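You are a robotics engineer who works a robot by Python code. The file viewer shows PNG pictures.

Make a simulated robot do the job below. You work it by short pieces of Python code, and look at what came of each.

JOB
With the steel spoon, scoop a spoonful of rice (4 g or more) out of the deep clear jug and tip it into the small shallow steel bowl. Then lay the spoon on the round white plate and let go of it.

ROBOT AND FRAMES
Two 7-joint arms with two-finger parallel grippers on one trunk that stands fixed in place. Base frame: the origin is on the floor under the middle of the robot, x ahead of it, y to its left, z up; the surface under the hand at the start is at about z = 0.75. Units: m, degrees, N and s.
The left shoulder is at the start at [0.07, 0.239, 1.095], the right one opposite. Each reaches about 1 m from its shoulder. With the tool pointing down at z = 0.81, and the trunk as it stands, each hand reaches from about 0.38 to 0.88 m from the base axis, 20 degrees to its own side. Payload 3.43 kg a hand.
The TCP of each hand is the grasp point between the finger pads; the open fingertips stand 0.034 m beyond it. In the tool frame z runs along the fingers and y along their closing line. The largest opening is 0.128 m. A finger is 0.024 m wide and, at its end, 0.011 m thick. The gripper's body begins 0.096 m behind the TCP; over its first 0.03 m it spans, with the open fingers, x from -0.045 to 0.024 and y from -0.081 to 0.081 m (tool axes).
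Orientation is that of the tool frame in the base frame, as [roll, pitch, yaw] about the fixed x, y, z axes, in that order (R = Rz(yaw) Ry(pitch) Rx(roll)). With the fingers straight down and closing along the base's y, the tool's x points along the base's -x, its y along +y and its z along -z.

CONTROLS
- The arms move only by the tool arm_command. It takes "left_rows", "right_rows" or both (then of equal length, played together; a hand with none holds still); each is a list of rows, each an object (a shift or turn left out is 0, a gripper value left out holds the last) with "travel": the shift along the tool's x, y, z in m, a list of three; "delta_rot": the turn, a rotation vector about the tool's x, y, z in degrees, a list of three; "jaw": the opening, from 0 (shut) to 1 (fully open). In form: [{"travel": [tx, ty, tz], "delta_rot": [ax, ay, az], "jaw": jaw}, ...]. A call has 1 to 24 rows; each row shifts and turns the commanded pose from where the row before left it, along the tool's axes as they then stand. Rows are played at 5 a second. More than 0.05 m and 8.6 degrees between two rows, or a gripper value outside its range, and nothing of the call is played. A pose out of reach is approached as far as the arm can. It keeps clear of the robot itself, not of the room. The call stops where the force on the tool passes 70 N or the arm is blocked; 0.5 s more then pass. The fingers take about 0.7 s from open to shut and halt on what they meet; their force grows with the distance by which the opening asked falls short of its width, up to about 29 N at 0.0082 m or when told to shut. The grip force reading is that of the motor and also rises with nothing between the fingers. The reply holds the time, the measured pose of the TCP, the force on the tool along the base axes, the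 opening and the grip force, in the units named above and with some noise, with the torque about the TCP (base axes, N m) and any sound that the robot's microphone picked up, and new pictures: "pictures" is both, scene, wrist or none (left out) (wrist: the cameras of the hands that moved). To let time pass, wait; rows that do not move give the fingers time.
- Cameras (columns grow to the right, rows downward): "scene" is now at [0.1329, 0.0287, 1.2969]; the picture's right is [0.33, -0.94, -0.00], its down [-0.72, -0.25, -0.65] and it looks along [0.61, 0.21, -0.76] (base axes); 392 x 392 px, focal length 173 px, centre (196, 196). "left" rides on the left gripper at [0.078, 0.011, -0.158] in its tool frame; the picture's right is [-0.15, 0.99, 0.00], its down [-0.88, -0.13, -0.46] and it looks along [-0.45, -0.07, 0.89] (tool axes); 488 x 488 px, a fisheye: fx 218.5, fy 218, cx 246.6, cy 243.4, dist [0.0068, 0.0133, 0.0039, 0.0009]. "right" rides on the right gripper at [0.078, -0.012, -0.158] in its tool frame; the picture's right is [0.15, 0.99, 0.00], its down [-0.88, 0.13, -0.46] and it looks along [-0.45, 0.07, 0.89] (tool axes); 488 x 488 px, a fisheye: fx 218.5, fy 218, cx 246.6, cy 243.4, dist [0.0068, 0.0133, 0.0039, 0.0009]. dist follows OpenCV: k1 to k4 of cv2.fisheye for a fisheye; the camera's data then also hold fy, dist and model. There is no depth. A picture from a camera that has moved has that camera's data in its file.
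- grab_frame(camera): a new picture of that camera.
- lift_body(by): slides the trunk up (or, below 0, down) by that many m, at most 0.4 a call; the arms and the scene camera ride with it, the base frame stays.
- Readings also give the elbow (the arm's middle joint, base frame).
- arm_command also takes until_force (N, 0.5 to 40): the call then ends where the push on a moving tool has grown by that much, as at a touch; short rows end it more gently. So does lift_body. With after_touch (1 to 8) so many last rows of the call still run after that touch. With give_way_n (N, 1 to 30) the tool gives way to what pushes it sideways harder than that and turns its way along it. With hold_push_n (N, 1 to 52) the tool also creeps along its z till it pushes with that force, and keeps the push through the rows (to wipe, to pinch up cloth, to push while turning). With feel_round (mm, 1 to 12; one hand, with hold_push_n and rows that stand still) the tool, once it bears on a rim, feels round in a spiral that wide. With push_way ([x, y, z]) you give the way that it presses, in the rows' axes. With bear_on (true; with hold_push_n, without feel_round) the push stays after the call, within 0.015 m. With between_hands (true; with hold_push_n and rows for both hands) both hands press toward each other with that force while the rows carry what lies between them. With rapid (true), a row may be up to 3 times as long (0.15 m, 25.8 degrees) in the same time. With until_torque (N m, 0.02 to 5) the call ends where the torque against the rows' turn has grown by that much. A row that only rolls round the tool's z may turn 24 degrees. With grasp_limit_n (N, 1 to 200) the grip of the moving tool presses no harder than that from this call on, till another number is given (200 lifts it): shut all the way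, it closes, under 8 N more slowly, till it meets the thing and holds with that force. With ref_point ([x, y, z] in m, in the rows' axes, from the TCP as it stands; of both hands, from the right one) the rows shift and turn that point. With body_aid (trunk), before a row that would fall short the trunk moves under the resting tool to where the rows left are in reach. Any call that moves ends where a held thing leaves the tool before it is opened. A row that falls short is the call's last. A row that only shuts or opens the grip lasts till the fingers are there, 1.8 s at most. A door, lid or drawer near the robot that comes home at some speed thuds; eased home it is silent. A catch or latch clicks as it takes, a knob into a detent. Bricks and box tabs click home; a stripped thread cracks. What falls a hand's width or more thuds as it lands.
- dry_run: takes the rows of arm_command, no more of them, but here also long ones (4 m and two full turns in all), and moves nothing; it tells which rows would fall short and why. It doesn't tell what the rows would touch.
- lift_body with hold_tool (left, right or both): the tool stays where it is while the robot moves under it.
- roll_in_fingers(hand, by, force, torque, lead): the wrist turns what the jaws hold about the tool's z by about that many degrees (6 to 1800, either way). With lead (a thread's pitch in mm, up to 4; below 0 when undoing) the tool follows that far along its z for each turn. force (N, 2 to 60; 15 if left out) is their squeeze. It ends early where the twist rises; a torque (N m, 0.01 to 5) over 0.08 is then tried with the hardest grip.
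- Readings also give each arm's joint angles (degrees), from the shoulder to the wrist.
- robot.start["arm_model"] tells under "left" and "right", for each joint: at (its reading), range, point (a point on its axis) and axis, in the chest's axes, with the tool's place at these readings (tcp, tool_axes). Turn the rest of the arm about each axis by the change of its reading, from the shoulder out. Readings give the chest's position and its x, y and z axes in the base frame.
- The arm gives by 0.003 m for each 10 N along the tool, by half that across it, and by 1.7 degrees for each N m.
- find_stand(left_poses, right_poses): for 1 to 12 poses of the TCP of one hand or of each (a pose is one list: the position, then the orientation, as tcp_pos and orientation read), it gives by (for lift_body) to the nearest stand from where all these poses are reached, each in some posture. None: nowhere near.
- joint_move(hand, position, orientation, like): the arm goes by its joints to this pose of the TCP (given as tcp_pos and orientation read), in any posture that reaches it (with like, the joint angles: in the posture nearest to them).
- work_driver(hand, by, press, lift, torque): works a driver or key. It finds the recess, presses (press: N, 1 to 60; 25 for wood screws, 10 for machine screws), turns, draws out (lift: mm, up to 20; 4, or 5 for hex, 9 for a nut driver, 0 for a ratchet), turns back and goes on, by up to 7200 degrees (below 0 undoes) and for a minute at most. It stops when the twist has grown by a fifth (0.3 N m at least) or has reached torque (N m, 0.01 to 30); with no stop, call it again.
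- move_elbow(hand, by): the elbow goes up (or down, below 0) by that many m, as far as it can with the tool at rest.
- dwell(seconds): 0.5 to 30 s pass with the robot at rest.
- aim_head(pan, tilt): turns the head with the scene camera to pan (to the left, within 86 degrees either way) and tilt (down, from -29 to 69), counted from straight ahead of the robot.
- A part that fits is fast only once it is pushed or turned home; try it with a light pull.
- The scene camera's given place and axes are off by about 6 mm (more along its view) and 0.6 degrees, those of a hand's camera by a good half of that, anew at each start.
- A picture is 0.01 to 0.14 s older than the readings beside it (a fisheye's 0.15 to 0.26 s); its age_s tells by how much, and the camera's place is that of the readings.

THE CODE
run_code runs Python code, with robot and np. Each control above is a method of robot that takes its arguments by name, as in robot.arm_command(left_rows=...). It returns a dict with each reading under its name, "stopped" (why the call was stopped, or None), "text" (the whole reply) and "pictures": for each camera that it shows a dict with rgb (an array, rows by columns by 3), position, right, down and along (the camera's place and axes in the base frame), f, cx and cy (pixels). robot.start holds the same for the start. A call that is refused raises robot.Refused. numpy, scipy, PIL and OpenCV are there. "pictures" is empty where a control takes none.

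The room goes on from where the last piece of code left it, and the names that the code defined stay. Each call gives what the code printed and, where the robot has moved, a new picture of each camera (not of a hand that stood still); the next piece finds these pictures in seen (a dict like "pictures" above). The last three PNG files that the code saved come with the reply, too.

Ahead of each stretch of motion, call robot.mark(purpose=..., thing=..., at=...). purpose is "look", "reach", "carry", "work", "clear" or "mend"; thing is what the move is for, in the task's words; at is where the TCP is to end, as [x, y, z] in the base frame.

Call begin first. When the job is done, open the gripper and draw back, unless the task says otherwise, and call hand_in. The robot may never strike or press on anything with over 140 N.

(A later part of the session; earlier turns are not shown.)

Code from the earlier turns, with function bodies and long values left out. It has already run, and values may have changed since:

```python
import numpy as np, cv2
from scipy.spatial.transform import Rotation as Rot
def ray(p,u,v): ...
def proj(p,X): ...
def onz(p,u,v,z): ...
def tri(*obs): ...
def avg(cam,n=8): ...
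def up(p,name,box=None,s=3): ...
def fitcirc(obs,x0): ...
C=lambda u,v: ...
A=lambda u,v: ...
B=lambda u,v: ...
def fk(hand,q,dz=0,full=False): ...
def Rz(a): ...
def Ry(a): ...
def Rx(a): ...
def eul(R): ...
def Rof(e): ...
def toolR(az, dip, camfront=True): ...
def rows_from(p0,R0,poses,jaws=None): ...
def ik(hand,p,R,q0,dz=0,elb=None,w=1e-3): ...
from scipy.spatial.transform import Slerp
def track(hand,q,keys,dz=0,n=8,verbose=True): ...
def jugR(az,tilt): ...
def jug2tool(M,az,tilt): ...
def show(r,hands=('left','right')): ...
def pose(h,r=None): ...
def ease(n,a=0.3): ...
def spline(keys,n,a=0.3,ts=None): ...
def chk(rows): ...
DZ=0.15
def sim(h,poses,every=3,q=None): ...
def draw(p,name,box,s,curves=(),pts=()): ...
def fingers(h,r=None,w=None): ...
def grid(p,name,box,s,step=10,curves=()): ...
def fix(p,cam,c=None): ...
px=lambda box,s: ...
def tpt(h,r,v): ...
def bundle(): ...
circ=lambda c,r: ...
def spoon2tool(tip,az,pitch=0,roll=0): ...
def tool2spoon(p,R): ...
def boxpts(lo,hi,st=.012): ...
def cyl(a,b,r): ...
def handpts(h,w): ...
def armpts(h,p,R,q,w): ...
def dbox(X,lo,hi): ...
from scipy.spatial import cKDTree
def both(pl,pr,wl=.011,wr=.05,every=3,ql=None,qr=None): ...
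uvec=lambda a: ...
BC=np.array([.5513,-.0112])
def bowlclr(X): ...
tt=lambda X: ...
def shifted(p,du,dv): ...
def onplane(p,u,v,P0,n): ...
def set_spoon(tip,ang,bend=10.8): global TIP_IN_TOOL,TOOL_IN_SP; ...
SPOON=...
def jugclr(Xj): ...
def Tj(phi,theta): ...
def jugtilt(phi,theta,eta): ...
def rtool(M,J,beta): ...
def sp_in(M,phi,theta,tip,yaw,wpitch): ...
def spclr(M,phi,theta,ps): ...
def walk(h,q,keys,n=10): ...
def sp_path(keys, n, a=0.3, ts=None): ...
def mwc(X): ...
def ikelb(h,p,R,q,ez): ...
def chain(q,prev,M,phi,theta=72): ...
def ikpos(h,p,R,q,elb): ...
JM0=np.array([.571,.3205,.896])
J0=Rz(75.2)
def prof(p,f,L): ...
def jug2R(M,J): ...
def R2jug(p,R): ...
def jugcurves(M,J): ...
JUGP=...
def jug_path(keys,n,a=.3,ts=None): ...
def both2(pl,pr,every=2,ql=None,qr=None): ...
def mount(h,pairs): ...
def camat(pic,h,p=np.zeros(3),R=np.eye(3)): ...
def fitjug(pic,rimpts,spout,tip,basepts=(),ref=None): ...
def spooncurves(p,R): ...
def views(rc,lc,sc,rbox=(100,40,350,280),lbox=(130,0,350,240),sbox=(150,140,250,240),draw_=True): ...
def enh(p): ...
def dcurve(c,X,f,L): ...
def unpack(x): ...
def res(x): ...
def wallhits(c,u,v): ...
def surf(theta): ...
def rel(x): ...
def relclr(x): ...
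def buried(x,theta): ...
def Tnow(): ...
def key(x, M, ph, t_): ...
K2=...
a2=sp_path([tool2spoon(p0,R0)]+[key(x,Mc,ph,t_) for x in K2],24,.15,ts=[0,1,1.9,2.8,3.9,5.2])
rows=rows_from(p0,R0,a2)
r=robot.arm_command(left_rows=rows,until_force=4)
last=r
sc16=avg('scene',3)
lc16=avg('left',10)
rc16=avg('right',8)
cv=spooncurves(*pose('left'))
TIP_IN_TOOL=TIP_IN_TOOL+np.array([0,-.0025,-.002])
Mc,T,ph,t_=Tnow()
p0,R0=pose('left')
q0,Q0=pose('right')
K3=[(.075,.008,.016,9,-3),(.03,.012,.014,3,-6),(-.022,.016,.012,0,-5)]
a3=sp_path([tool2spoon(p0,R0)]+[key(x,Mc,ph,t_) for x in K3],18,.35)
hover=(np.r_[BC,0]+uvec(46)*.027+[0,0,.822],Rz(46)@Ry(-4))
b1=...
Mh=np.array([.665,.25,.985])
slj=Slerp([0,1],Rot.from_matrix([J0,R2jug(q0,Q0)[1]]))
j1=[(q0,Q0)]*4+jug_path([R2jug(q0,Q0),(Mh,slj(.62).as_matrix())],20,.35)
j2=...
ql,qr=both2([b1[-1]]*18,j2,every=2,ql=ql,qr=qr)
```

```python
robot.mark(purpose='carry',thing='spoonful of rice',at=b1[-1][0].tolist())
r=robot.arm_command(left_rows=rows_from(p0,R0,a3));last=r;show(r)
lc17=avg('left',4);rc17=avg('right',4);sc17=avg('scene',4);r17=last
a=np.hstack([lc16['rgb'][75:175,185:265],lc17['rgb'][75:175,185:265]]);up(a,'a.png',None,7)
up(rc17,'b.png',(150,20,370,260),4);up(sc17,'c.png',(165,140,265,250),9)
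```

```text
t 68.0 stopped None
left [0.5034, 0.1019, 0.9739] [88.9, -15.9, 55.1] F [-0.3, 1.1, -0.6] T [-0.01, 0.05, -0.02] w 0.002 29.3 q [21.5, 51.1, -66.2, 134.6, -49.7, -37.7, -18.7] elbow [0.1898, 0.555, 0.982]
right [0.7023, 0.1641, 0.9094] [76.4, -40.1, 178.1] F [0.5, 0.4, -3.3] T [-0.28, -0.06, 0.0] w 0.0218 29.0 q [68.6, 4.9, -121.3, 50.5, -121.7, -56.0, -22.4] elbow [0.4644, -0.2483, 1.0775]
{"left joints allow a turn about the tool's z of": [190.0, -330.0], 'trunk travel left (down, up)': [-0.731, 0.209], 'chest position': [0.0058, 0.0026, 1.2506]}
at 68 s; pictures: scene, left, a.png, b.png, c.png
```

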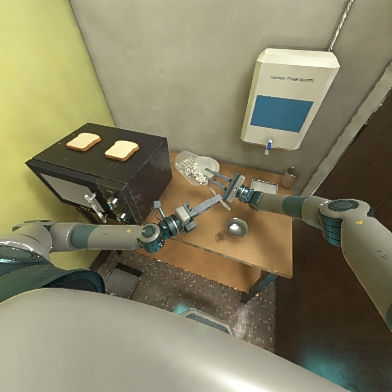

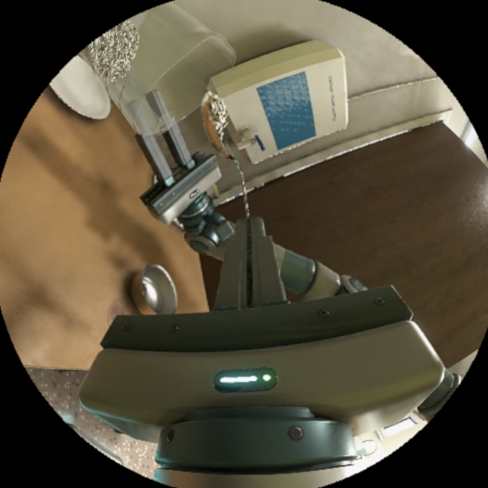

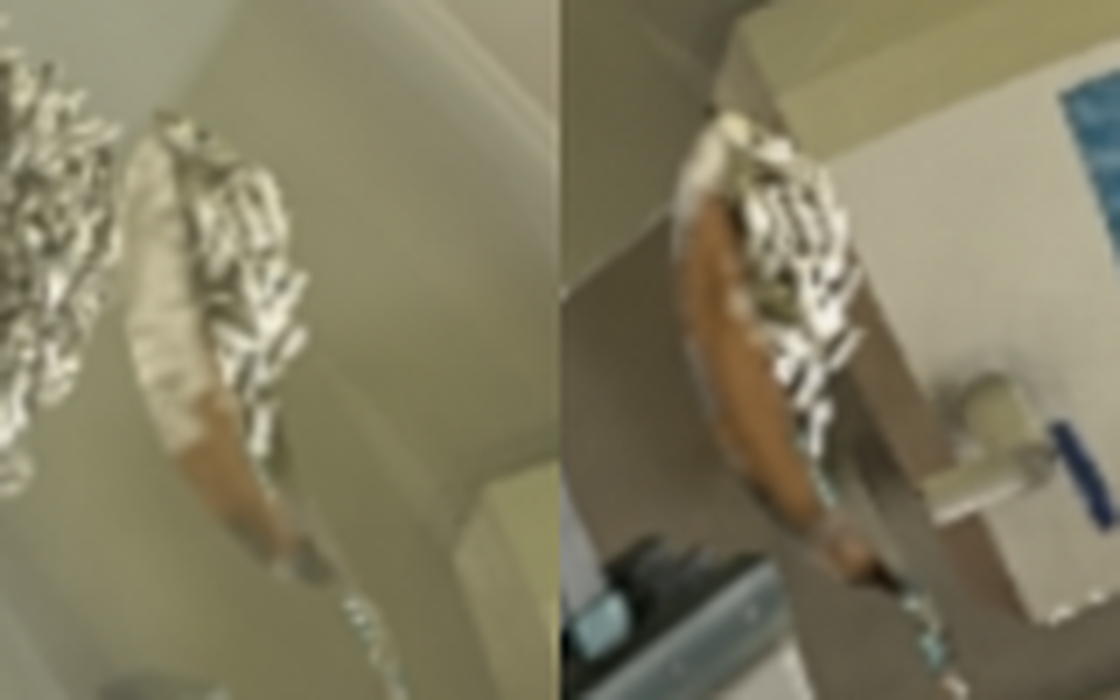

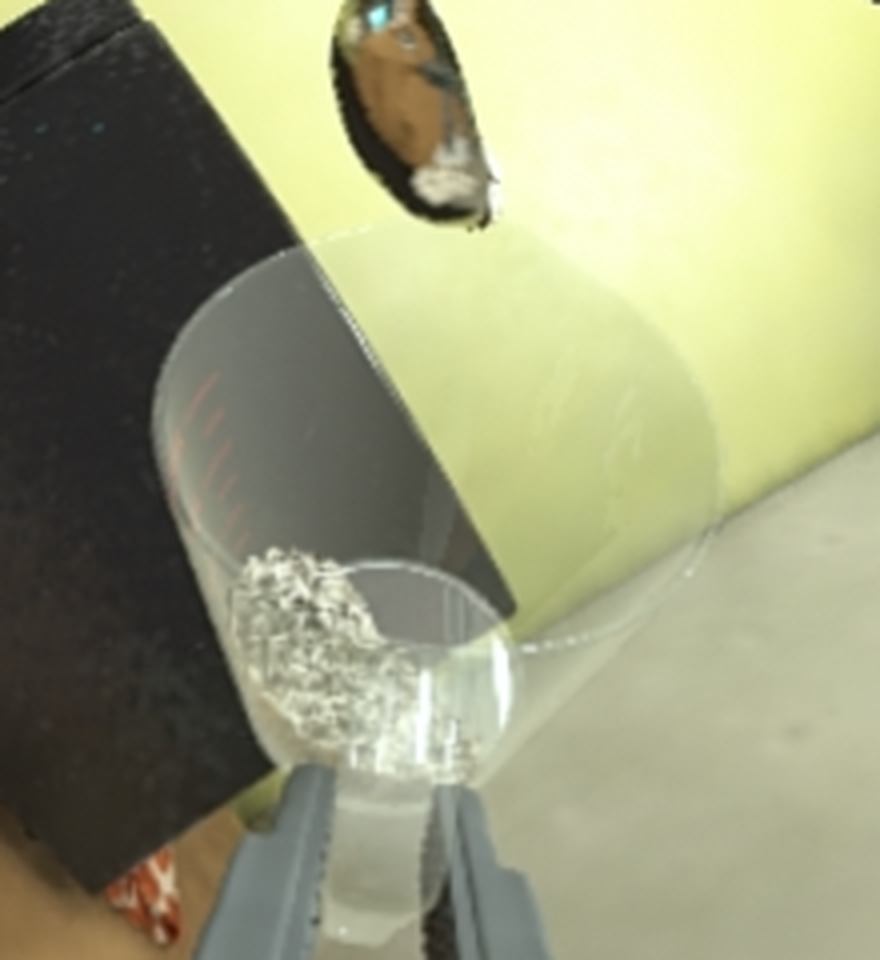

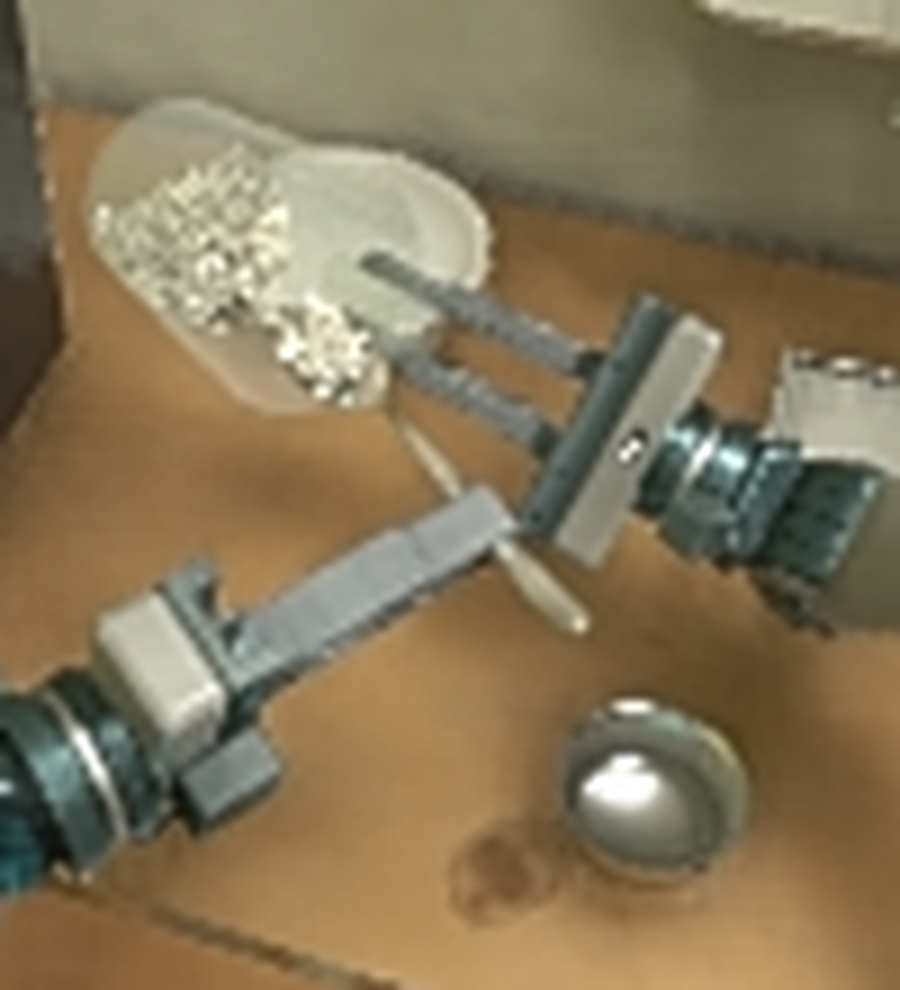

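```python
p0,R0=pose('left');q0,Q0=pose('right')
b1=sp_path([tool2spoon(p0,R0),(np.array([.56,.135,.945]),Rz(50)@Ry(-5)),(np.array([.543,.07,.86]),Rz(48)@Ry(-5)),hover],24,.3)
Mh=np.array([.662,.245,.985]);slj=Slerp([0,1],Rot.from_matrix([J0,R2jug(q0,Q0)[1]]))
j1=[(q0,Q0)]*4+jug_path([R2jug(q0,Q0),(Mh,slj(.62).as_matrix())],20,.35)
ql,qr=both2(b1,j1,every=4)
lr=rows_from(p0,R0,b1);rr_=rows_from(q0,Q0,j1);print(chk(lr),chk(rr_))
d=robot.dry_run(left_rows=lr,right_rows=rr_)['text'];print(d)
if d.startswith('every'):
    r=robot.arm_command(left_rows=lr,right_rows=rr_);last=r;show(r)
    lc18=avg('left',4);rc18=avg('right',4);sc18=avg('scene',4);r18=last
    cv=[circ(np.r_[BC,.789],.046)]+spooncurves(*pose('left'))
    grid(camat(lc18,'left',*pose('left')),'a.png',(130,50,290,220),5,curves=cv)
    grid(camat(rc18,'right',*pose('right')),'b.png',(150,40,350,310),4,curves=jugcurves(*R2jug(*pose('right'))))
    grid(fix(sc18,'scene'),'c.png',(165,140,275,270),8,curves=cv)
```

```text
3 L [ 21.  50. -67. 135. -51. -38. -19.] 0.000 R [  69.    5. -121.   50. -122.  -56.  -22.] 0.000 | arms 0.072 jug:sp 0.0466 hand 0.1382 mwL 0.105 mwJ 0.068 door 0.122 tap 0.064 zR 0.788 zJ 0.887 tabL 0.124
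7 L [ 15.  45. -69. 133. -58. -39. -20.] 0.000 R [  70.    5. -121.   52. -121.  -53.  -22.] 0.000 | arms 0.067 jug:sp 0.0744 hand 0.1833 mwL 0.136 mwJ 0.065 door 0.121 tap 0.064 zR 0.792 zJ 0.884 tabL 0.106
11 L [ 11.  40. -71. 126. -68. -37. -16.] 0.000 R [  72.    7. -121.   60. -117.  -43.  -22.] 0.000 | arms 0.058 jug:sp 0.1191 hand 0.2202 mwL 0.163 mwJ 0.056 door 0.106 tap 0.064 zR 0.809 zJ 0.872 tabL 0.069
15 L [ 10.  34. -72. 117. -77. -35.  -9.] 0.000 R [  75.    9. -120.   67. -111.  -32.  -22.] 0.000 | arms 0.040 jug:sp 0.1808 hand 0.2522 mwL 0.176 mwJ 0.046 door 0.096 tap 0.065 zR 0.827 zJ 0.862 tabL 0.042
19 L [ 11.  28. -73. 109. -80. -33.  -5.] 0.000 R [  78.    9. -119.   72. -106.  -22.  -22.] 0.000 | arms 0.048 jug:sp 0.2319 hand 0.2649 mwL 0.169 mwJ 0.039 door 0.092 tap 0.068 zR 0.845 zJ 0.853 tabL 0.022
23 L [ 12.  26. -73. 107. -80. -32.  -4.] 0.000 R [  78.    9. -118.   73. -104.  -19.  -22.] 0.000 | arms 0.057 jug:sp 0.2454 hand 0.2676 mwL 0.167 mwJ 0.038 door 0.092 tap 0.069 zR 0.850 zJ 0.850 tabL 0.014
(np.float64(0.0168), np.float64(0.45)) (np.float64(0.002), np.float64(2.31))
every row is in reach
t 73.8 stopped None
left [0.4581, -0.0653, 0.8057] [88.8, -14.7, 49.7] F [-0.2, -0.2, -0.2] T [-0.04, 0.04, -0.03] w 0.0022 28.7 q [12.3, 26.1, -73.1, 106.1, -81.6, -32.3, -2.9] elbow [0.1621, 0.3997, 0.8618]
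right [0.696, 0.1878, 0.9092] [113.2, -55.6, 141.8] F [0.4, 0.0, -2.2] T [-0.27, 0.01, 0.0] w 0.0218 28.6 q [77.0, 9.9, -116.8, 73.7, -104.3, -18.6, -24.5] elbow [0.4823, -0.2854, 1.1404]
{"left joints allow a turn about the tool's z of": [180.0, -360.0], "right joints allow a turn about the tool's z of": [190.0, -190.0], 'trunk travel left (down, up)': [-0.731, 0.209], 'chest position': [0.005, 0.0008, 1.251]}
at 75 s; pictures: scene, right, left, a.png, b.png, c.png
```

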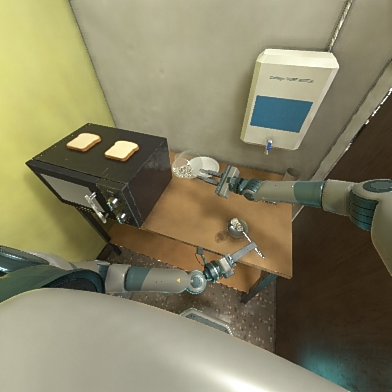

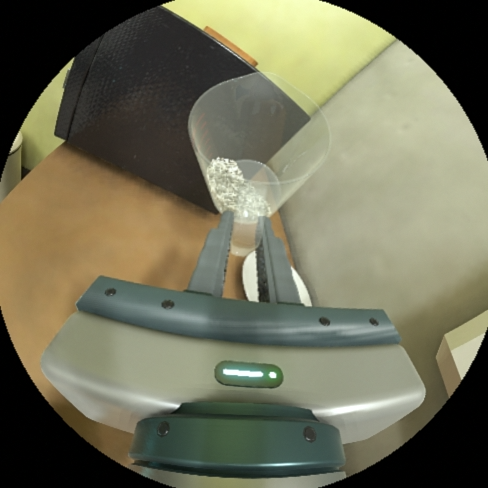

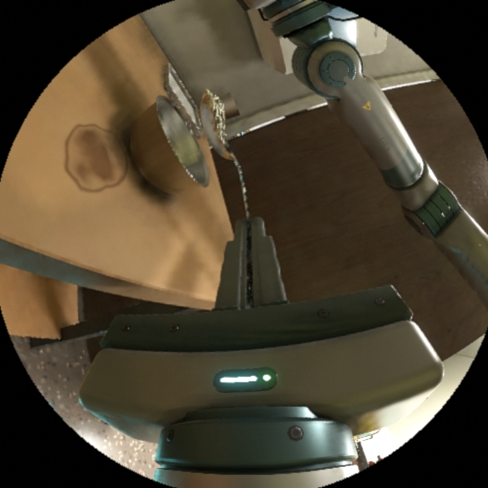

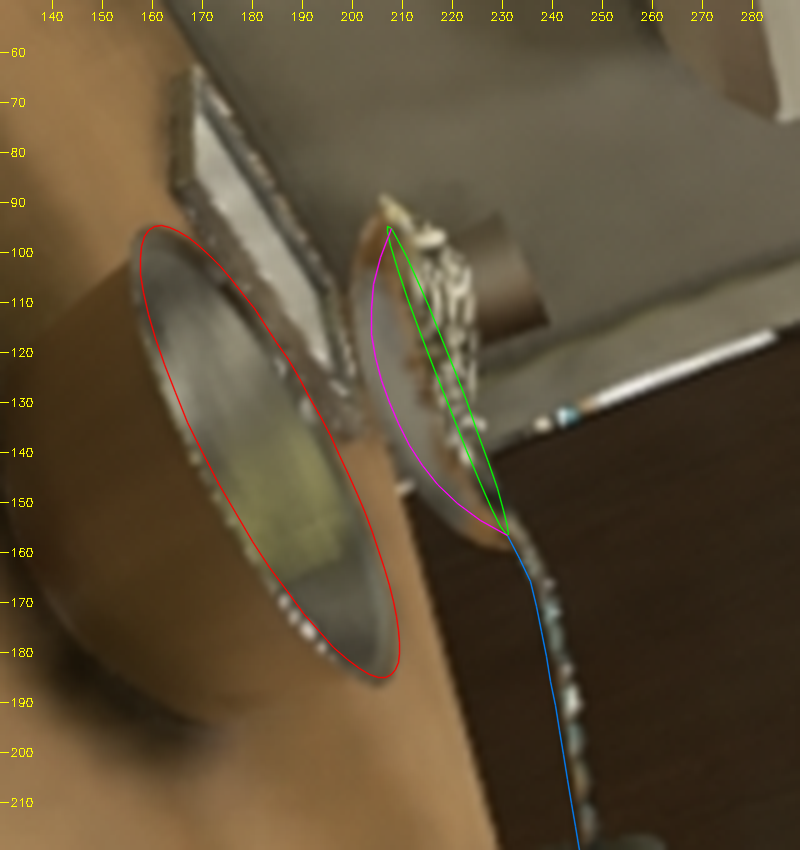

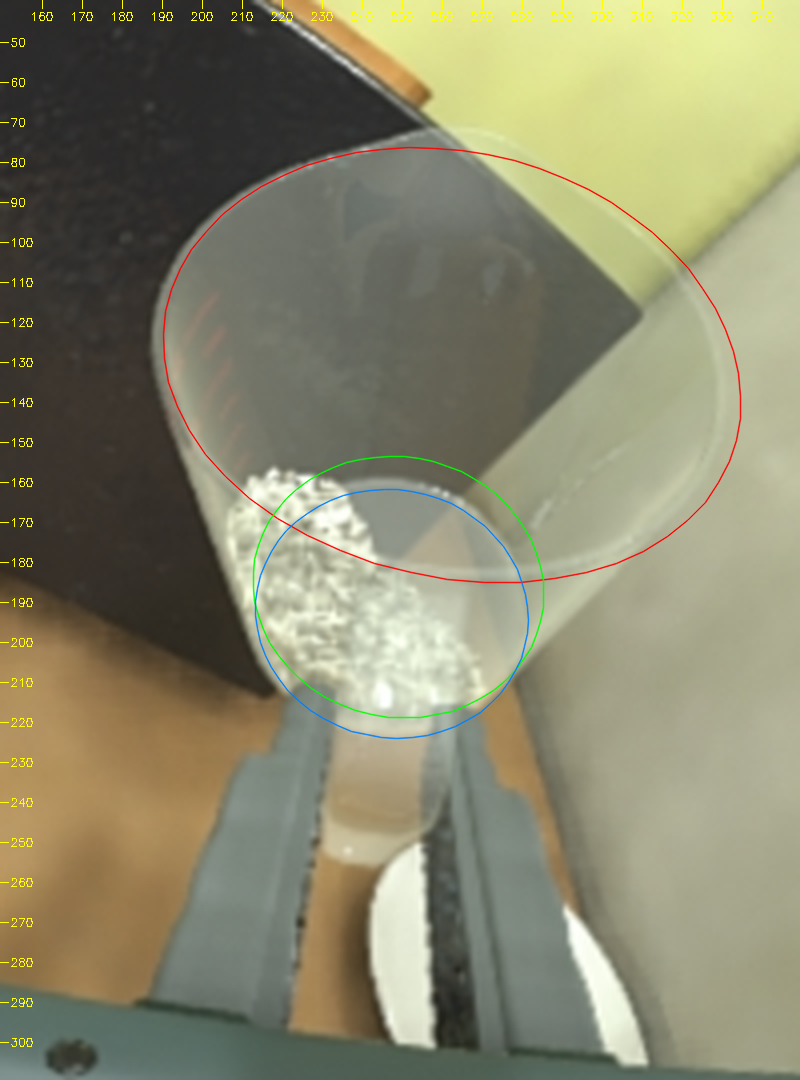

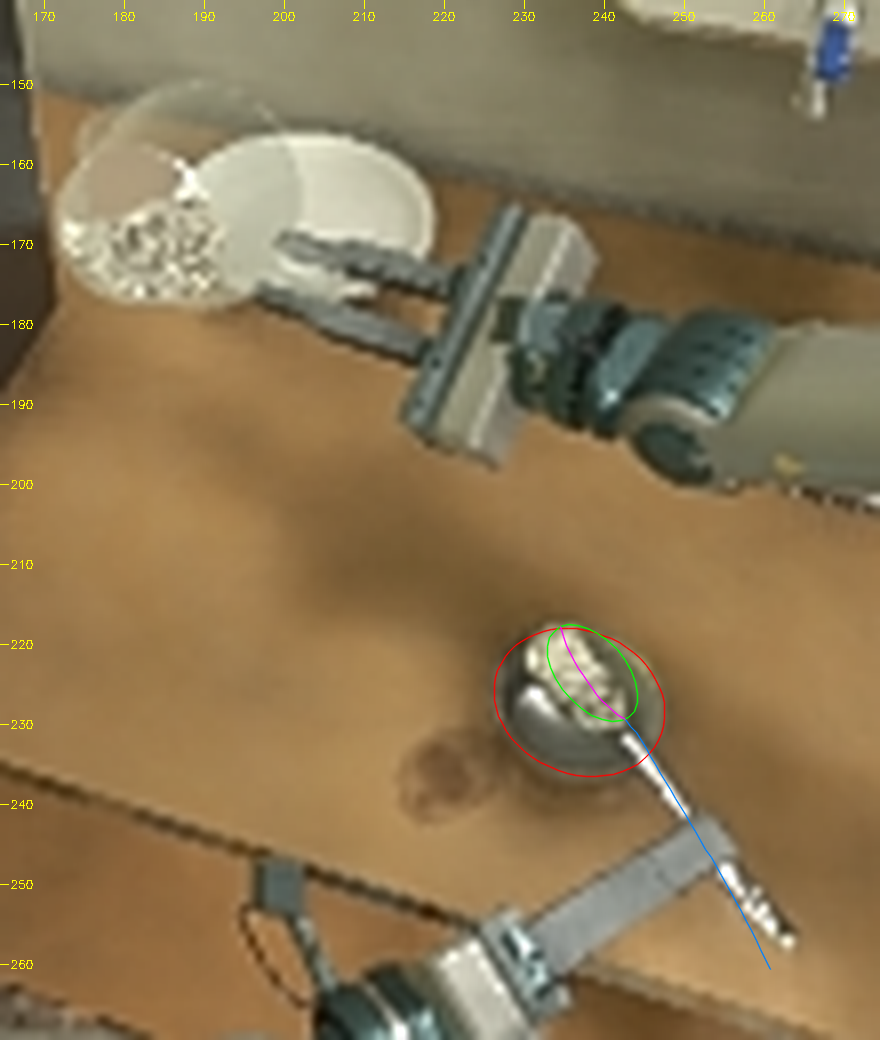

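```python
set_spoon([.131,-.0165,.029],-1.5,bend=11.3)
p0,R0=pose('left');q0,Q0=pose('right');t0,S0=tool2spoon(p0,R0);print(t0,eul(S0))
PS=50;c3=np.r_[BC,0]
tipk=[(t0,S0),(c3+uvec(PS)*.023+[0,0,.803],Rz(PS)@Ry(14)),(c3+uvec(PS)*.015+[0,0,.786],Rz(PS)@Ry(36)),(c3+uvec(PS)*.007+[0,0,.779],Rz(PS)@Ry(60)),(c3+uvec(PS)*.0+[0,0,.777],Rz(PS)@Ry(82))]
tp=sp_path(tipk,22,.22);tp+=[tp[-1]]*2
Mq,Jq=R2jug(q0,Q0);slj=Slerp([0,1],Rot.from_matrix([J0,Jq]))
j2=jug_path([(Mq,Jq),(np.array([.622,.28,.955]),slj(.4).as_matrix()),(JM0+[.004,-.006,.03],slj(.03).as_matrix()),(JM0+[0,-.001,.009],J0)],24,.3,ts=[0,.45,.85,1])
print('still');both2(tp,[(q0,Q0)]*24,every=4)
print('home');both2(tp,j2,every=2)
for ps in tp[::3]:
    t,Q=tool2spoon(*ps);X=t+SPOON@Q.T;rr2=np.hypot(X[:,0]-BC[0],X[:,1]-BC[1]);print(eul(Q)[1].round(0),np.hypot(rr2-.046,X[:,2]-.789).min().round(3),X[:,2].min().round(3),end=' | ')
lr=rows_from(p0,R0,tp);rr_=rows_from(q0,Q0,j2);print(chk(lr),chk(rr_))
```

```text
[0.56503999 0.01543806 0.82357332] [-1.54368429 -3.36764662 50.93754633]
still
3 L [ 12.  26. -72. 109. -76. -31.  -1.] 0.000 R [  78.   10. -117.   73. -105.  -19.  -23.] 0.000 | arms 0.064 jug:sp 0.2492 hand 0.2618 mwL 0.166 mwJ 0.039 door 0.090 tap 0.069 zR 0.849 zJ 0.850 tabL 0.021
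7 L [ 12.  26. -69. 113. -67. -29.   9.] 0.000 R [  78.   10. -117.   73. -105.  -19.  -23.] 0.000 | arms 0.084 jug:sp 0.2659 hand 0.2533 mwL 0.169 mwJ 0.039 door 0.090 tap 0.069 zR 0.849 zJ 0.850 tabL 0.037
11 L [ 10.  27. -64. 117. -59. -27.  21.] 0.000 R [  78.   10. -117.   73. -105.  -19.  -23.] 0.000 | arms 0.096 jug:sp 0.2767 hand 0.2489 mwL 0.173 mwJ 0.039 door 0.090 tap 0.069 zR 0.849 zJ 0.850 tabL 0.033
15 L [ 10.  28. -59. 120. -49. -25.  33.] 0.000 R [  78.   10. -117.   73. -105.  -19.  -23.] 0.000 | arms 0.062 jug:sp 0.2776 hand 0.2091 mwL 0.171 mwJ 0.039 door 0.090 tap 0.069 zR 0.849 zJ 0.850 tabL 0.028
19 L [  9.  29. -53. 121. -41. -22.  43.] 0.000 R [  78.   10. -117.   73. -105.  -19.  -23.] 0.000 | arms 0.033 jug:sp 0.2648 hand 0.1778 mwL 0.161 mwJ 0.039 door 0.090 tap 0.069 zR 0.849 zJ 0.850 tabL 0.027
23 L [  9.  29. -53. 121. -40. -21.  44.] 0.000 R [  78.   10. -117.   73. -105.  -19.  -23.] 0.000 | arms 0.031 jug:sp 0.2632 hand 0.1755 mwL 0.160 mwJ 0.039 door 0.090 tap 0.069 zR 0.849 zJ 0.850 tabL 0.027
home
1 L [ 13.  26. -73. 107. -79. -32.  -3.] 0.000 R [  78.   10. -117.   74. -104.  -18.  -23.] 0.000 | arms 0.056 jug:sp 0.2420 hand 0.2645 mwL 0.165 mwJ 0.038 door 0.089 tap 0.070 zR 0.850 zJ 0.849 tabL 0.015
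3 L [ 12.  26. -72. 109. -76. -31.  -1.] 0.000 R [  77.   11. -114.   76. -101.  -13.  -27.] 0.000 | arms 0.066 jug:sp 0.2485 hand 0.2580 mwL 0.166 mwJ 0.038 door 0.082 tap 0.077 zR 0.854 zJ 0.843 tabL 0.021
5 L [ 12.  26. -71. 111. -71. -30.   4.] 0.000 R [  81.   10. -119.   81.  -75.  -11.  -45.] 0.000 | arms 0.088 jug:sp 0.2570 hand 0.2465 mwL 0.166 mwJ 0.039 door 0.089 tap 0.092 zR 0.863 zJ 0.831 tabL 0.029
7 L [ 12.  26. -69. 113. -67. -29.   9.] 0.000 R [  90.    4. -131.   85.  -55.  -16.  -48.] 0.000 | arms 0.113 jug:sp 0.2650 hand 0.2358 mwL 0.169 mwJ 0.040 door 0.123 tap 0.112 zR 0.866 zJ 0.818 tabL 0.037
9 L [ 11.  26. -67. 115. -63. -28.  15.] 0.000 R [  96.   -0. -138.   89.  -43.  -16.  -47.] 0.000 | arms 0.083 jug:sp 0.2692 hand 0.2274 mwL 0.172 mwJ 0.041 door 0.134 tap 0.133 zR 0.862 zJ 0.807 tabL 0.036
11 L [ 10.  27. -64. 117. -59. -27.  21.] 0.000 R [ 101.   -5. -142.   91.  -35.  -14.  -43.] 0.000 | arms 0.054 jug:sp 0.2697 hand 0.2175 mwL 0.173 mwJ 0.042 door 0.145 tap 0.154 zR 0.860 zJ 0.798 tabL 0.033
13 L [ 10.  27. -62. 119. -54. -26.  27.] 0.000 R [ 105.  -10. -144.   92.  -29.  -12.  -40.] 0.000 | arms 0.042 jug:sp 0.2698 hand 0.2034 mwL 0.173 mwJ 0.038 door 0.156 tap 0.179 zR 0.859 zJ 0.792 tabL 0.030
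15 L [ 10.  28. -59. 120. -49. -25.  33.] 0.000 R [ 107.  -13. -145.   93.  -24.   -9.  -37.] 0.000 | arms 0.032 jug:sp 0.2709 hand 0.1823 mwL 0.171 mwJ 0.027 door 0.165 tap 0.201 zR 0.857 zJ 0.787 tabL 0.028
17 L [  9.  29. -56. 120. -44. -23.  39.] 0.000 R [ 108.  -16. -145.   93.  -22.   -7.  -35.] 0.000 | arms 0.010 jug:sp 0.2724 hand 0.1613 mwL 0.165 mwJ 0.019 door 0.171 tap 0.215 zR 0.850 zJ 0.778 tabL 0.027
19 L [  9.  29. -53. 121. -41. -22.  43.] 0.000 R [ 107.  -17. -146.   92.  -21.   -7.  -34.] 0.000 | arms 0.004 jug:sp 0.2730 hand 0.1486 mwL 0.161 mwJ 0.016 door 0.173 tap 0.220 zR 0.840 zJ 0.767 tabL 0.027
21 L [  9.  29. -53. 121. -40. -21.  44.] 0.000 R [ 106.  -17. -146.   91.  -21.   -7.  -34.] 0.000 | arms 0.003 jug:sp 0.2730 hand 0.1462 mwL 0.160 mwJ 0.015 door 0.174 tap 0.221 zR 0.833 zJ 0.760 tabL 0.027
23 L [  9.  29. -53. 121. -40. -21.  44.] 0.000 R [ 106.  -17. -146.   91.  -21.   -7.  -34.] 0.000 | arms 0.003 jug:sp 0.2730 hand 0.1463 mwL 0.160 mwJ 0.015 door 0.175 tap 0.221 zR 0.832 zJ 0.759 tabL 0.027
-3.0 0.03 0.786 | 5.0 0.03 0.802 | 19.0 0.026 0.795 | 34.0 0.025 0.786 | 49.0 0.028 0.781 | 64.0 0.028 0.778 | 78.0 0.028 0.777 | 82.0 0.028 0.777 | (np.float64(0.0097), np.float64(4.99)) (np.float64(0.0128), np.float64(3.93))
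at 75 s; pictures: none, as the robot has not moved
```

```python
robot.mark(purpose='work',thing='rice into the small steel bowl',at=tp[-1][0].tolist())
r=robot.arm_command(left_rows=lr);last=r;show(r)
lc19=avg('left',2);sc19=avg('scene',2);r19=last
cv=[circ(np.r_[BC,.789],.046)]+spooncurves(*pose('left'))
grid(camat(lc19,'left',*pose('left')),'a.png',(130,20,320,230),5)
grid(camat(lc19,'left',*pose('left')),'b.png',(130,20,320,230),4,curves=cv)
grid(fix(sc19,'scene'),'c.png',(190,180,280,270),10)
```

```text
t 80.4 stopped None
left [0.5111, -0.013, 0.9052] [85.6, 70.5, 45.4] F [-0.6, 0.2, -0.9] T [0.04, 0.01, 0.01] w 0.0019 29.6 q [7.8, 28.6, -52.6, 120.1, -42.0, -20.6, 44.0] elbow [0.1444, 0.4224, 0.8666]
right [0.6961, 0.1879, 0.9091] [113.2, -55.6, 141.8] F [-0.1, 0.5, -3.0] T [-0.27, 0.03, 0.0] w 0.0218 29.2 q [77.0, 9.9, -116.8, 73.7, -104.3, -18.6, -24.5] elbow [0.4823, -0.2854, 1.1404]
{"left joints allow a turn about the tool's z of": [280.0, -250.0], 'trunk travel left (down, up)': [-0.731, 0.209], 'chest position': [0.005, 0.001, 1.2509]}
at 80 s; pictures: scene, left, a.png, b.png, c.png
```

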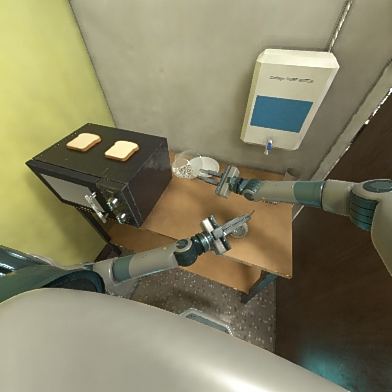

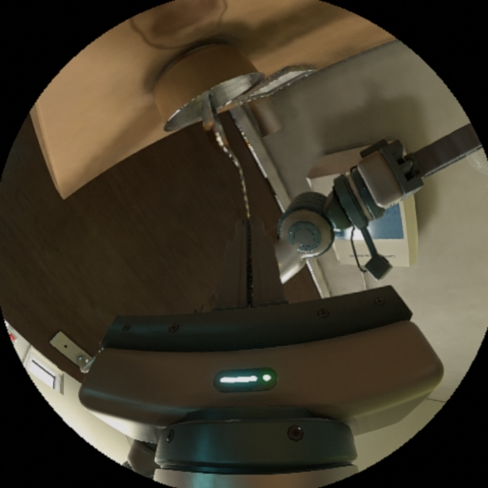

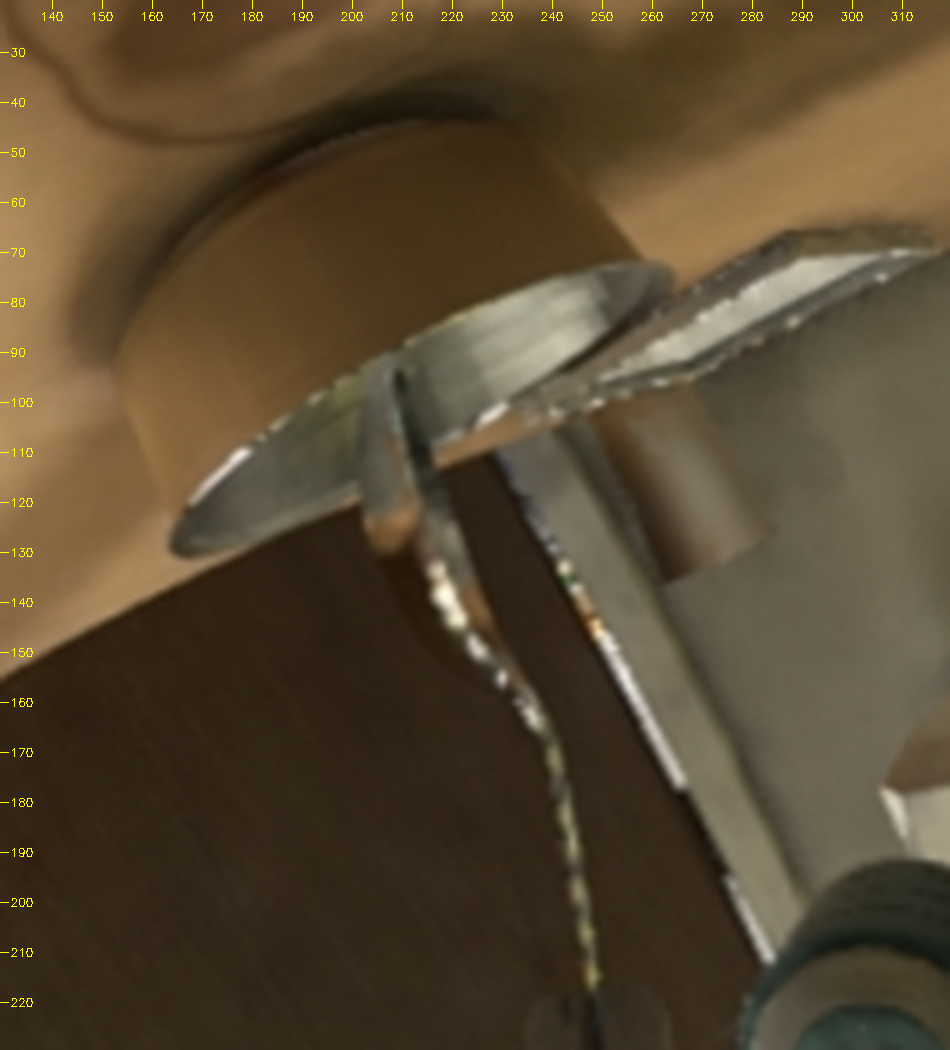

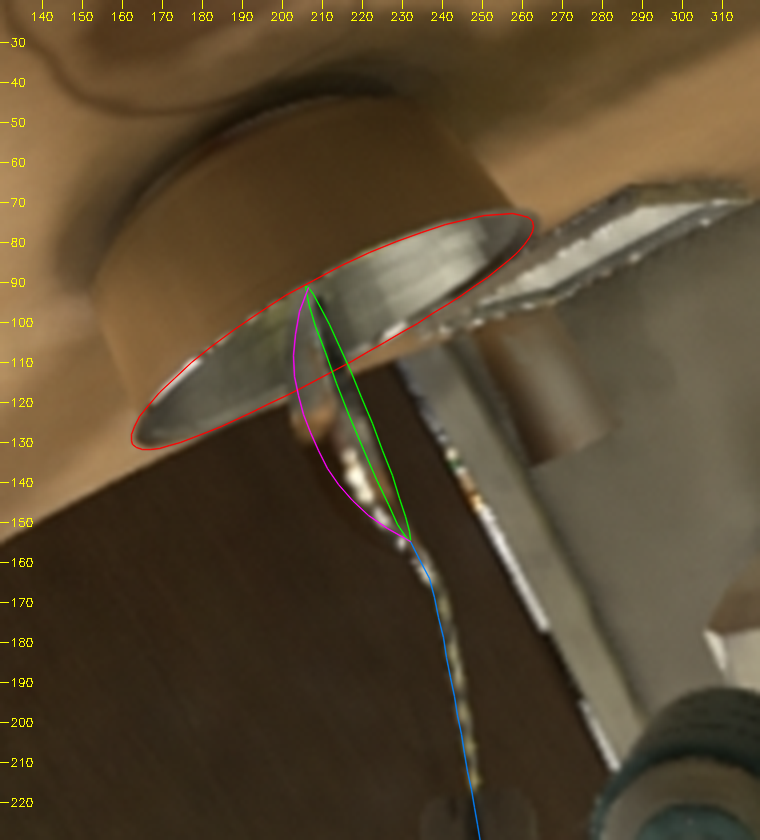

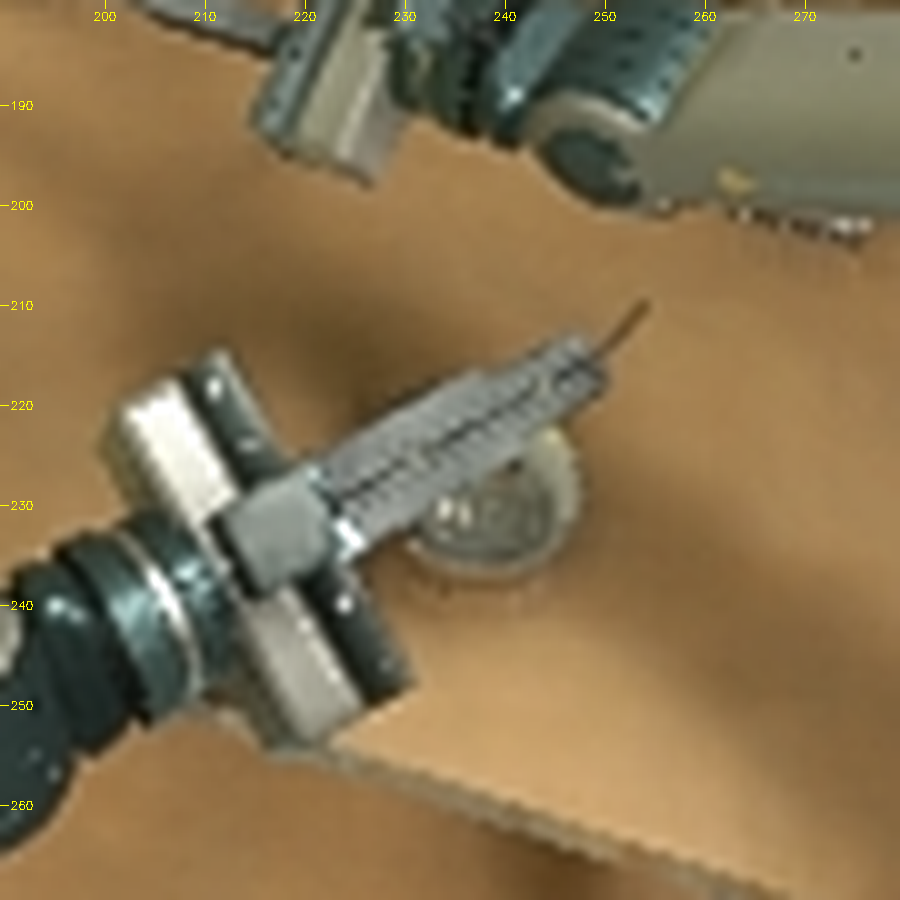

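```python
p0,R0=pose('left');q0,Q0=pose('right');t0,S0=tool2spoon(p0,R0)
wait2=(np.array([.545,.03,.835]),Rz(66)@Ry(0)@Rx(12))
up1=sp_path([(t0,S0),(c3+uvec(55)*.012+[0,0,.803],Rz(54)@Ry(52)),wait2],16,.3,ts=[0,.38,1]);up1+=[up1[-1]]*8
Mq,Jq=R2jug(q0,Q0);slj=Slerp([0,1],Rot.from_matrix([J0,Jq]))
j2=[(q0,Q0)]*4+jug_path([(Mq,Jq),(np.array([.622,.28,.955]),slj(.4).as_matrix()),(JM0+[.004,-.007,.032],slj(.03).as_matrix()),(JM0+[0,-.002,.010],J0)],20,.3,ts=[0,.45,.85,1])
ql,qr=both2(up1,j2,every=2)
lr=rows_from(p0,R0,up1);rr_=rows_from(q0,Q0,j2);print(chk(lr),chk(rr_))
JUGW=JM0+JUGP@J0.T;KJ=cKDTree(JUGW)
def toplate(q,start,psi,dl,via,n=24,verbose=True):
    end=(np.array([.917,.268,.785])+uvec(psi)*.088,Rz(psi)@Rx(dl))
    ps=sp_path([start,(np.array(via),Slerp([0,1],Rot.from_matrix([start[1],end[1]]))(.6).as_matrix()),(end[0]+[-.03,-.01,.04],end[1]),end],n,.3);out=[]
    for p,R in ps:
        q,e,_,P_=ik('left',p,R,q,DZ);X=armpts('left',p,R,q,.002);t,Q=tool2spoon(p,R)
        out.append([e,mwc(X),KJ.query(np.vstack([X,t+SPOON@Q.T]))[0].min(),abs(q[5]),*P_[3]])
    out=np.array(out);print(psi,dl,via,'err %.3f mw %.3f jug %.3f j6min %.0f'%(out[:,0].max(),out[:,1].min(),out[:,2].min(),out[:,3].min()),q.round(0),out[-1,4:].round(2))
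for psi,dl in[(90,45),(90,58),(110,45),(110,55),(75,55)]:
    toplate(ql,wait2,psi,dl,[.73,.16,.93])
```

```text
1 L [  9.  29. -54. 121. -41. -22.  42.] 0.000 R [  78.    9. -118.   73. -105.  -19.  -23.] 0.000 | arms 0.031 jug:sp 0.2652 hand 0.1783 mwL 0.160 mwJ 0.038 door 0.091 tap 0.069 zR 0.849 zJ 0.850 tabL 0.029
3 L [ 10.  28. -58. 121. -45. -27.  36.] 0.000 R [  78.    9. -118.   73. -105.  -19.  -23.] 0.000 | arms 0.043 jug:sp 0.2704 hand 0.1974 mwL 0.167 mwJ 0.038 door 0.091 tap 0.069 zR 0.849 zJ 0.850 tabL 0.038
5 L [ 11.  26. -62. 121. -51. -32.  25.] 0.000 R [  78.   10. -117.   74. -104.  -17.  -24.] 0.000 | arms 0.058 jug:sp 0.2681 hand 0.2290 mwL 0.169 mwJ 0.038 door 0.089 tap 0.071 zR 0.850 zJ 0.848 tabL 0.049
7 L [ 14.  25. -68. 121. -52. -39.  11.] 0.000 R [  76.   12. -111.   78.  -97.   -9.  -31.] 0.000 | arms 0.073 jug:sp 0.2581 hand 0.2444 mwL 0.160 mwJ 0.038 door 0.077 tap 0.082 zR 0.857 zJ 0.838 tabL 0.060
9 L [ 17.  23. -74. 121. -49. -48.  -4.] 0.000 R [  87.    6. -128.   83.  -62.  -15.  -47.] 0.000 | arms 0.078 jug:sp 0.2474 hand 0.2459 mwL 0.149 mwJ 0.039 door 0.112 tap 0.103 zR 0.868 zJ 0.822 tabL 0.066
11 L [ 19.  21. -78. 119. -48. -57. -19.] 0.000 R [  95.    0. -137.   88.  -46.  -17.  -46.] 0.000 | arms 0.095 jug:sp 0.2382 hand 0.2538 mwL 0.144 mwJ 0.041 door 0.132 tap 0.128 zR 0.863 zJ 0.809 tabL 0.060
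13 L [ 19.  21. -81. 118. -48. -62. -27.] 0.000 R [ 101.   -5. -142.   91.  -36.  -14.  -42.] 0.000 | arms 0.107 jug:sp 0.2318 hand 0.2602 mwL 0.143 mwJ 0.042 door 0.145 tap 0.154 zR 0.860 zJ 0.798 tabL 0.058
15 L [ 19.  20. -81. 117. -48. -63. -29.] 0.000 R [ 106.  -11. -144.   93.  -28.  -11.  -38.] 0.000 | arms 0.097 jug:sp 0.2313 hand 0.2568 mwL 0.144 mwJ 0.036 door 0.158 tap 0.184 zR 0.860 zJ 0.792 tabL 0.057
17 L [ 19.  20. -81. 117. -48. -63. -29.] 0.000 R [ 108.  -15. -145.   93.  -24.   -8.  -35.] 0.000 | arms 0.096 jug:sp 0.2338 hand 0.2531 mwL 0.144 mwJ 0.024 door 0.168 tap 0.208 zR 0.857 zJ 0.785 tabL 0.057
19 L [ 19.  20. -81. 117. -48. -63. -29.] 0.000 R [ 108.  -16. -146.   92.  -22.   -7.  -33.] 0.000 | arms 0.094 jug:sp 0.2361 hand 0.2514 mwL 0.144 mwJ 0.018 door 0.172 tap 0.218 zR 0.846 zJ 0.773 tabL 0.057
21 L [ 19.  20. -81. 117. -48. -63. -29.] 0.000 R [ 107.  -17. -146.   91.  -22.   -7.  -33.] 0.000 | arms 0.089 jug:sp 0.2367 hand 0.2509 mwL 0.144 mwJ 0.016 door 0.174 tap 0.220 zR 0.835 zJ 0.762 tabL 0.057
23 L [ 19.  20. -81. 117. -48. -63. -29.] 0.000 R [ 106.  -17. -146.   91.  -22.   -7.  -33.] 0.000 | arms 0.088 jug:sp 0.2367 hand 0.2509 mwL 0.144 mwJ 0.016 door 0.174 tap 0.221 zR 0.833 zJ 0.760 tabL 0.057
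(np.float64(0.0119), np.float64(7.87)) (np.float64(0.0151), np.float64(4.71))
90 45 [0.73, 0.16, 0.93] err 0.000 mw 0.000 jug 0.035 j6min 46 [ 54.  20. -56.  56.  27. -46. -64.] [0.41 0.36 1.02]
90 58 [0.73, 0.16, 0.93] err 0.000 mw 0.000 jug 0.077 j6min 56 [ 60.  14. -51.  43.  38. -56. -79.] [0.44 0.32 1.05]
110 45 [0.73, 0.16, 0.93] err 0.000 mw 0.021 jug 0.050 j6min 55 [ 55.   9. -47.  44.   6. -55. -46.] [0.43 0.28 1.02]
110 55 [0.73, 0.16, 0.93] err 0.000 mw 0.019 jug 0.080 j6min 57 [ 60.   5. -44.  33.  17. -57. -57.] [0.45 0.26 1.05]
75 55 [0.73, 0.16, 0.93] err 0.000 mw 0.000 jug 0.070 j6min 49 [ 60.  21. -60.  48.  55. -49. -95.] [0.43 0.37 1.05]
at 80 s; pictures: none, as the robot has not moved
```

```python
JH=JM0+[0,-.005,0]
j2=[(q0,Q0)]*4+jug_path([(Mq,Jq),(np.array([.622,.277,.955]),slj(.4).as_matrix()),(JH+[.004,-.006,.032],slj(.03).as_matrix()),(JH+[0,0,.010],J0)],20,.3,ts=[0,.45,.85,1])
rr_=rows_from(q0,Q0,j2)
d=robot.dry_run(left_rows=lr,right_rows=rr_)['text'];print(d)
if d.startswith('every'):
    robot.mark(purpose='carry',thing='deep clear jug',at=jug2R(JH,J0)[0].tolist())
    r=robot.arm_command(left_rows=lr,right_rows=rr_);last=r;show(r)
    lc20=avg('left',2);rc20=avg('right',2);sc20=avg('scene',3);r20=last
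    grid(camat(lc20,'left',*pose('left')),'a.png',(120,50,290,260),5,curves=spooncurves(*pose('left')))
    grid(camat(rc20,'right',*pose('right')),'b.png',(150,40,350,310),4,curves=jugcurves(*R2jug(*pose('right'))))
    grid(fix(sc20,'scene'),'c.png',(150,160,275,270),8)
```

```text
every row is in reach
t 85.5 stopped None
left [0.4598, -0.0748, 0.8344] [102.8, -10.6, 62.3] F [1.1, 0.3, -0.3] T [0.0, 0.0, 0.03] w 0.0019 28.3 q [18.6, 20.2, -81.3, 117.3, -49.2, -63.1, -28.3] elbow [0.2064, 0.3564, 0.8614]
right [0.5468, 0.2269, 0.8668] [179.8, -37.2, 76.6] F [0.4, 0.2, -2.0] T [-0.24, 0.03, -0.02] w 0.0217 29.2 q [106.1, -17.0, -146.5, 92.3, -18.4, -8.1, -37.7] elbow [0.4661, -0.096, 1.3362]
{"left joints allow a turn about the tool's z of": [190.0, -190.0], "right joints allow a turn about the tool's z of": [360.0, -140.0], 'trunk travel left (down, up)': [-0.731, 0.209], 'chest position': [0.0037, 0.0019, 1.2512]}
at 86 s; pictures: scene, right, left, a.png, b.png, c.png
```

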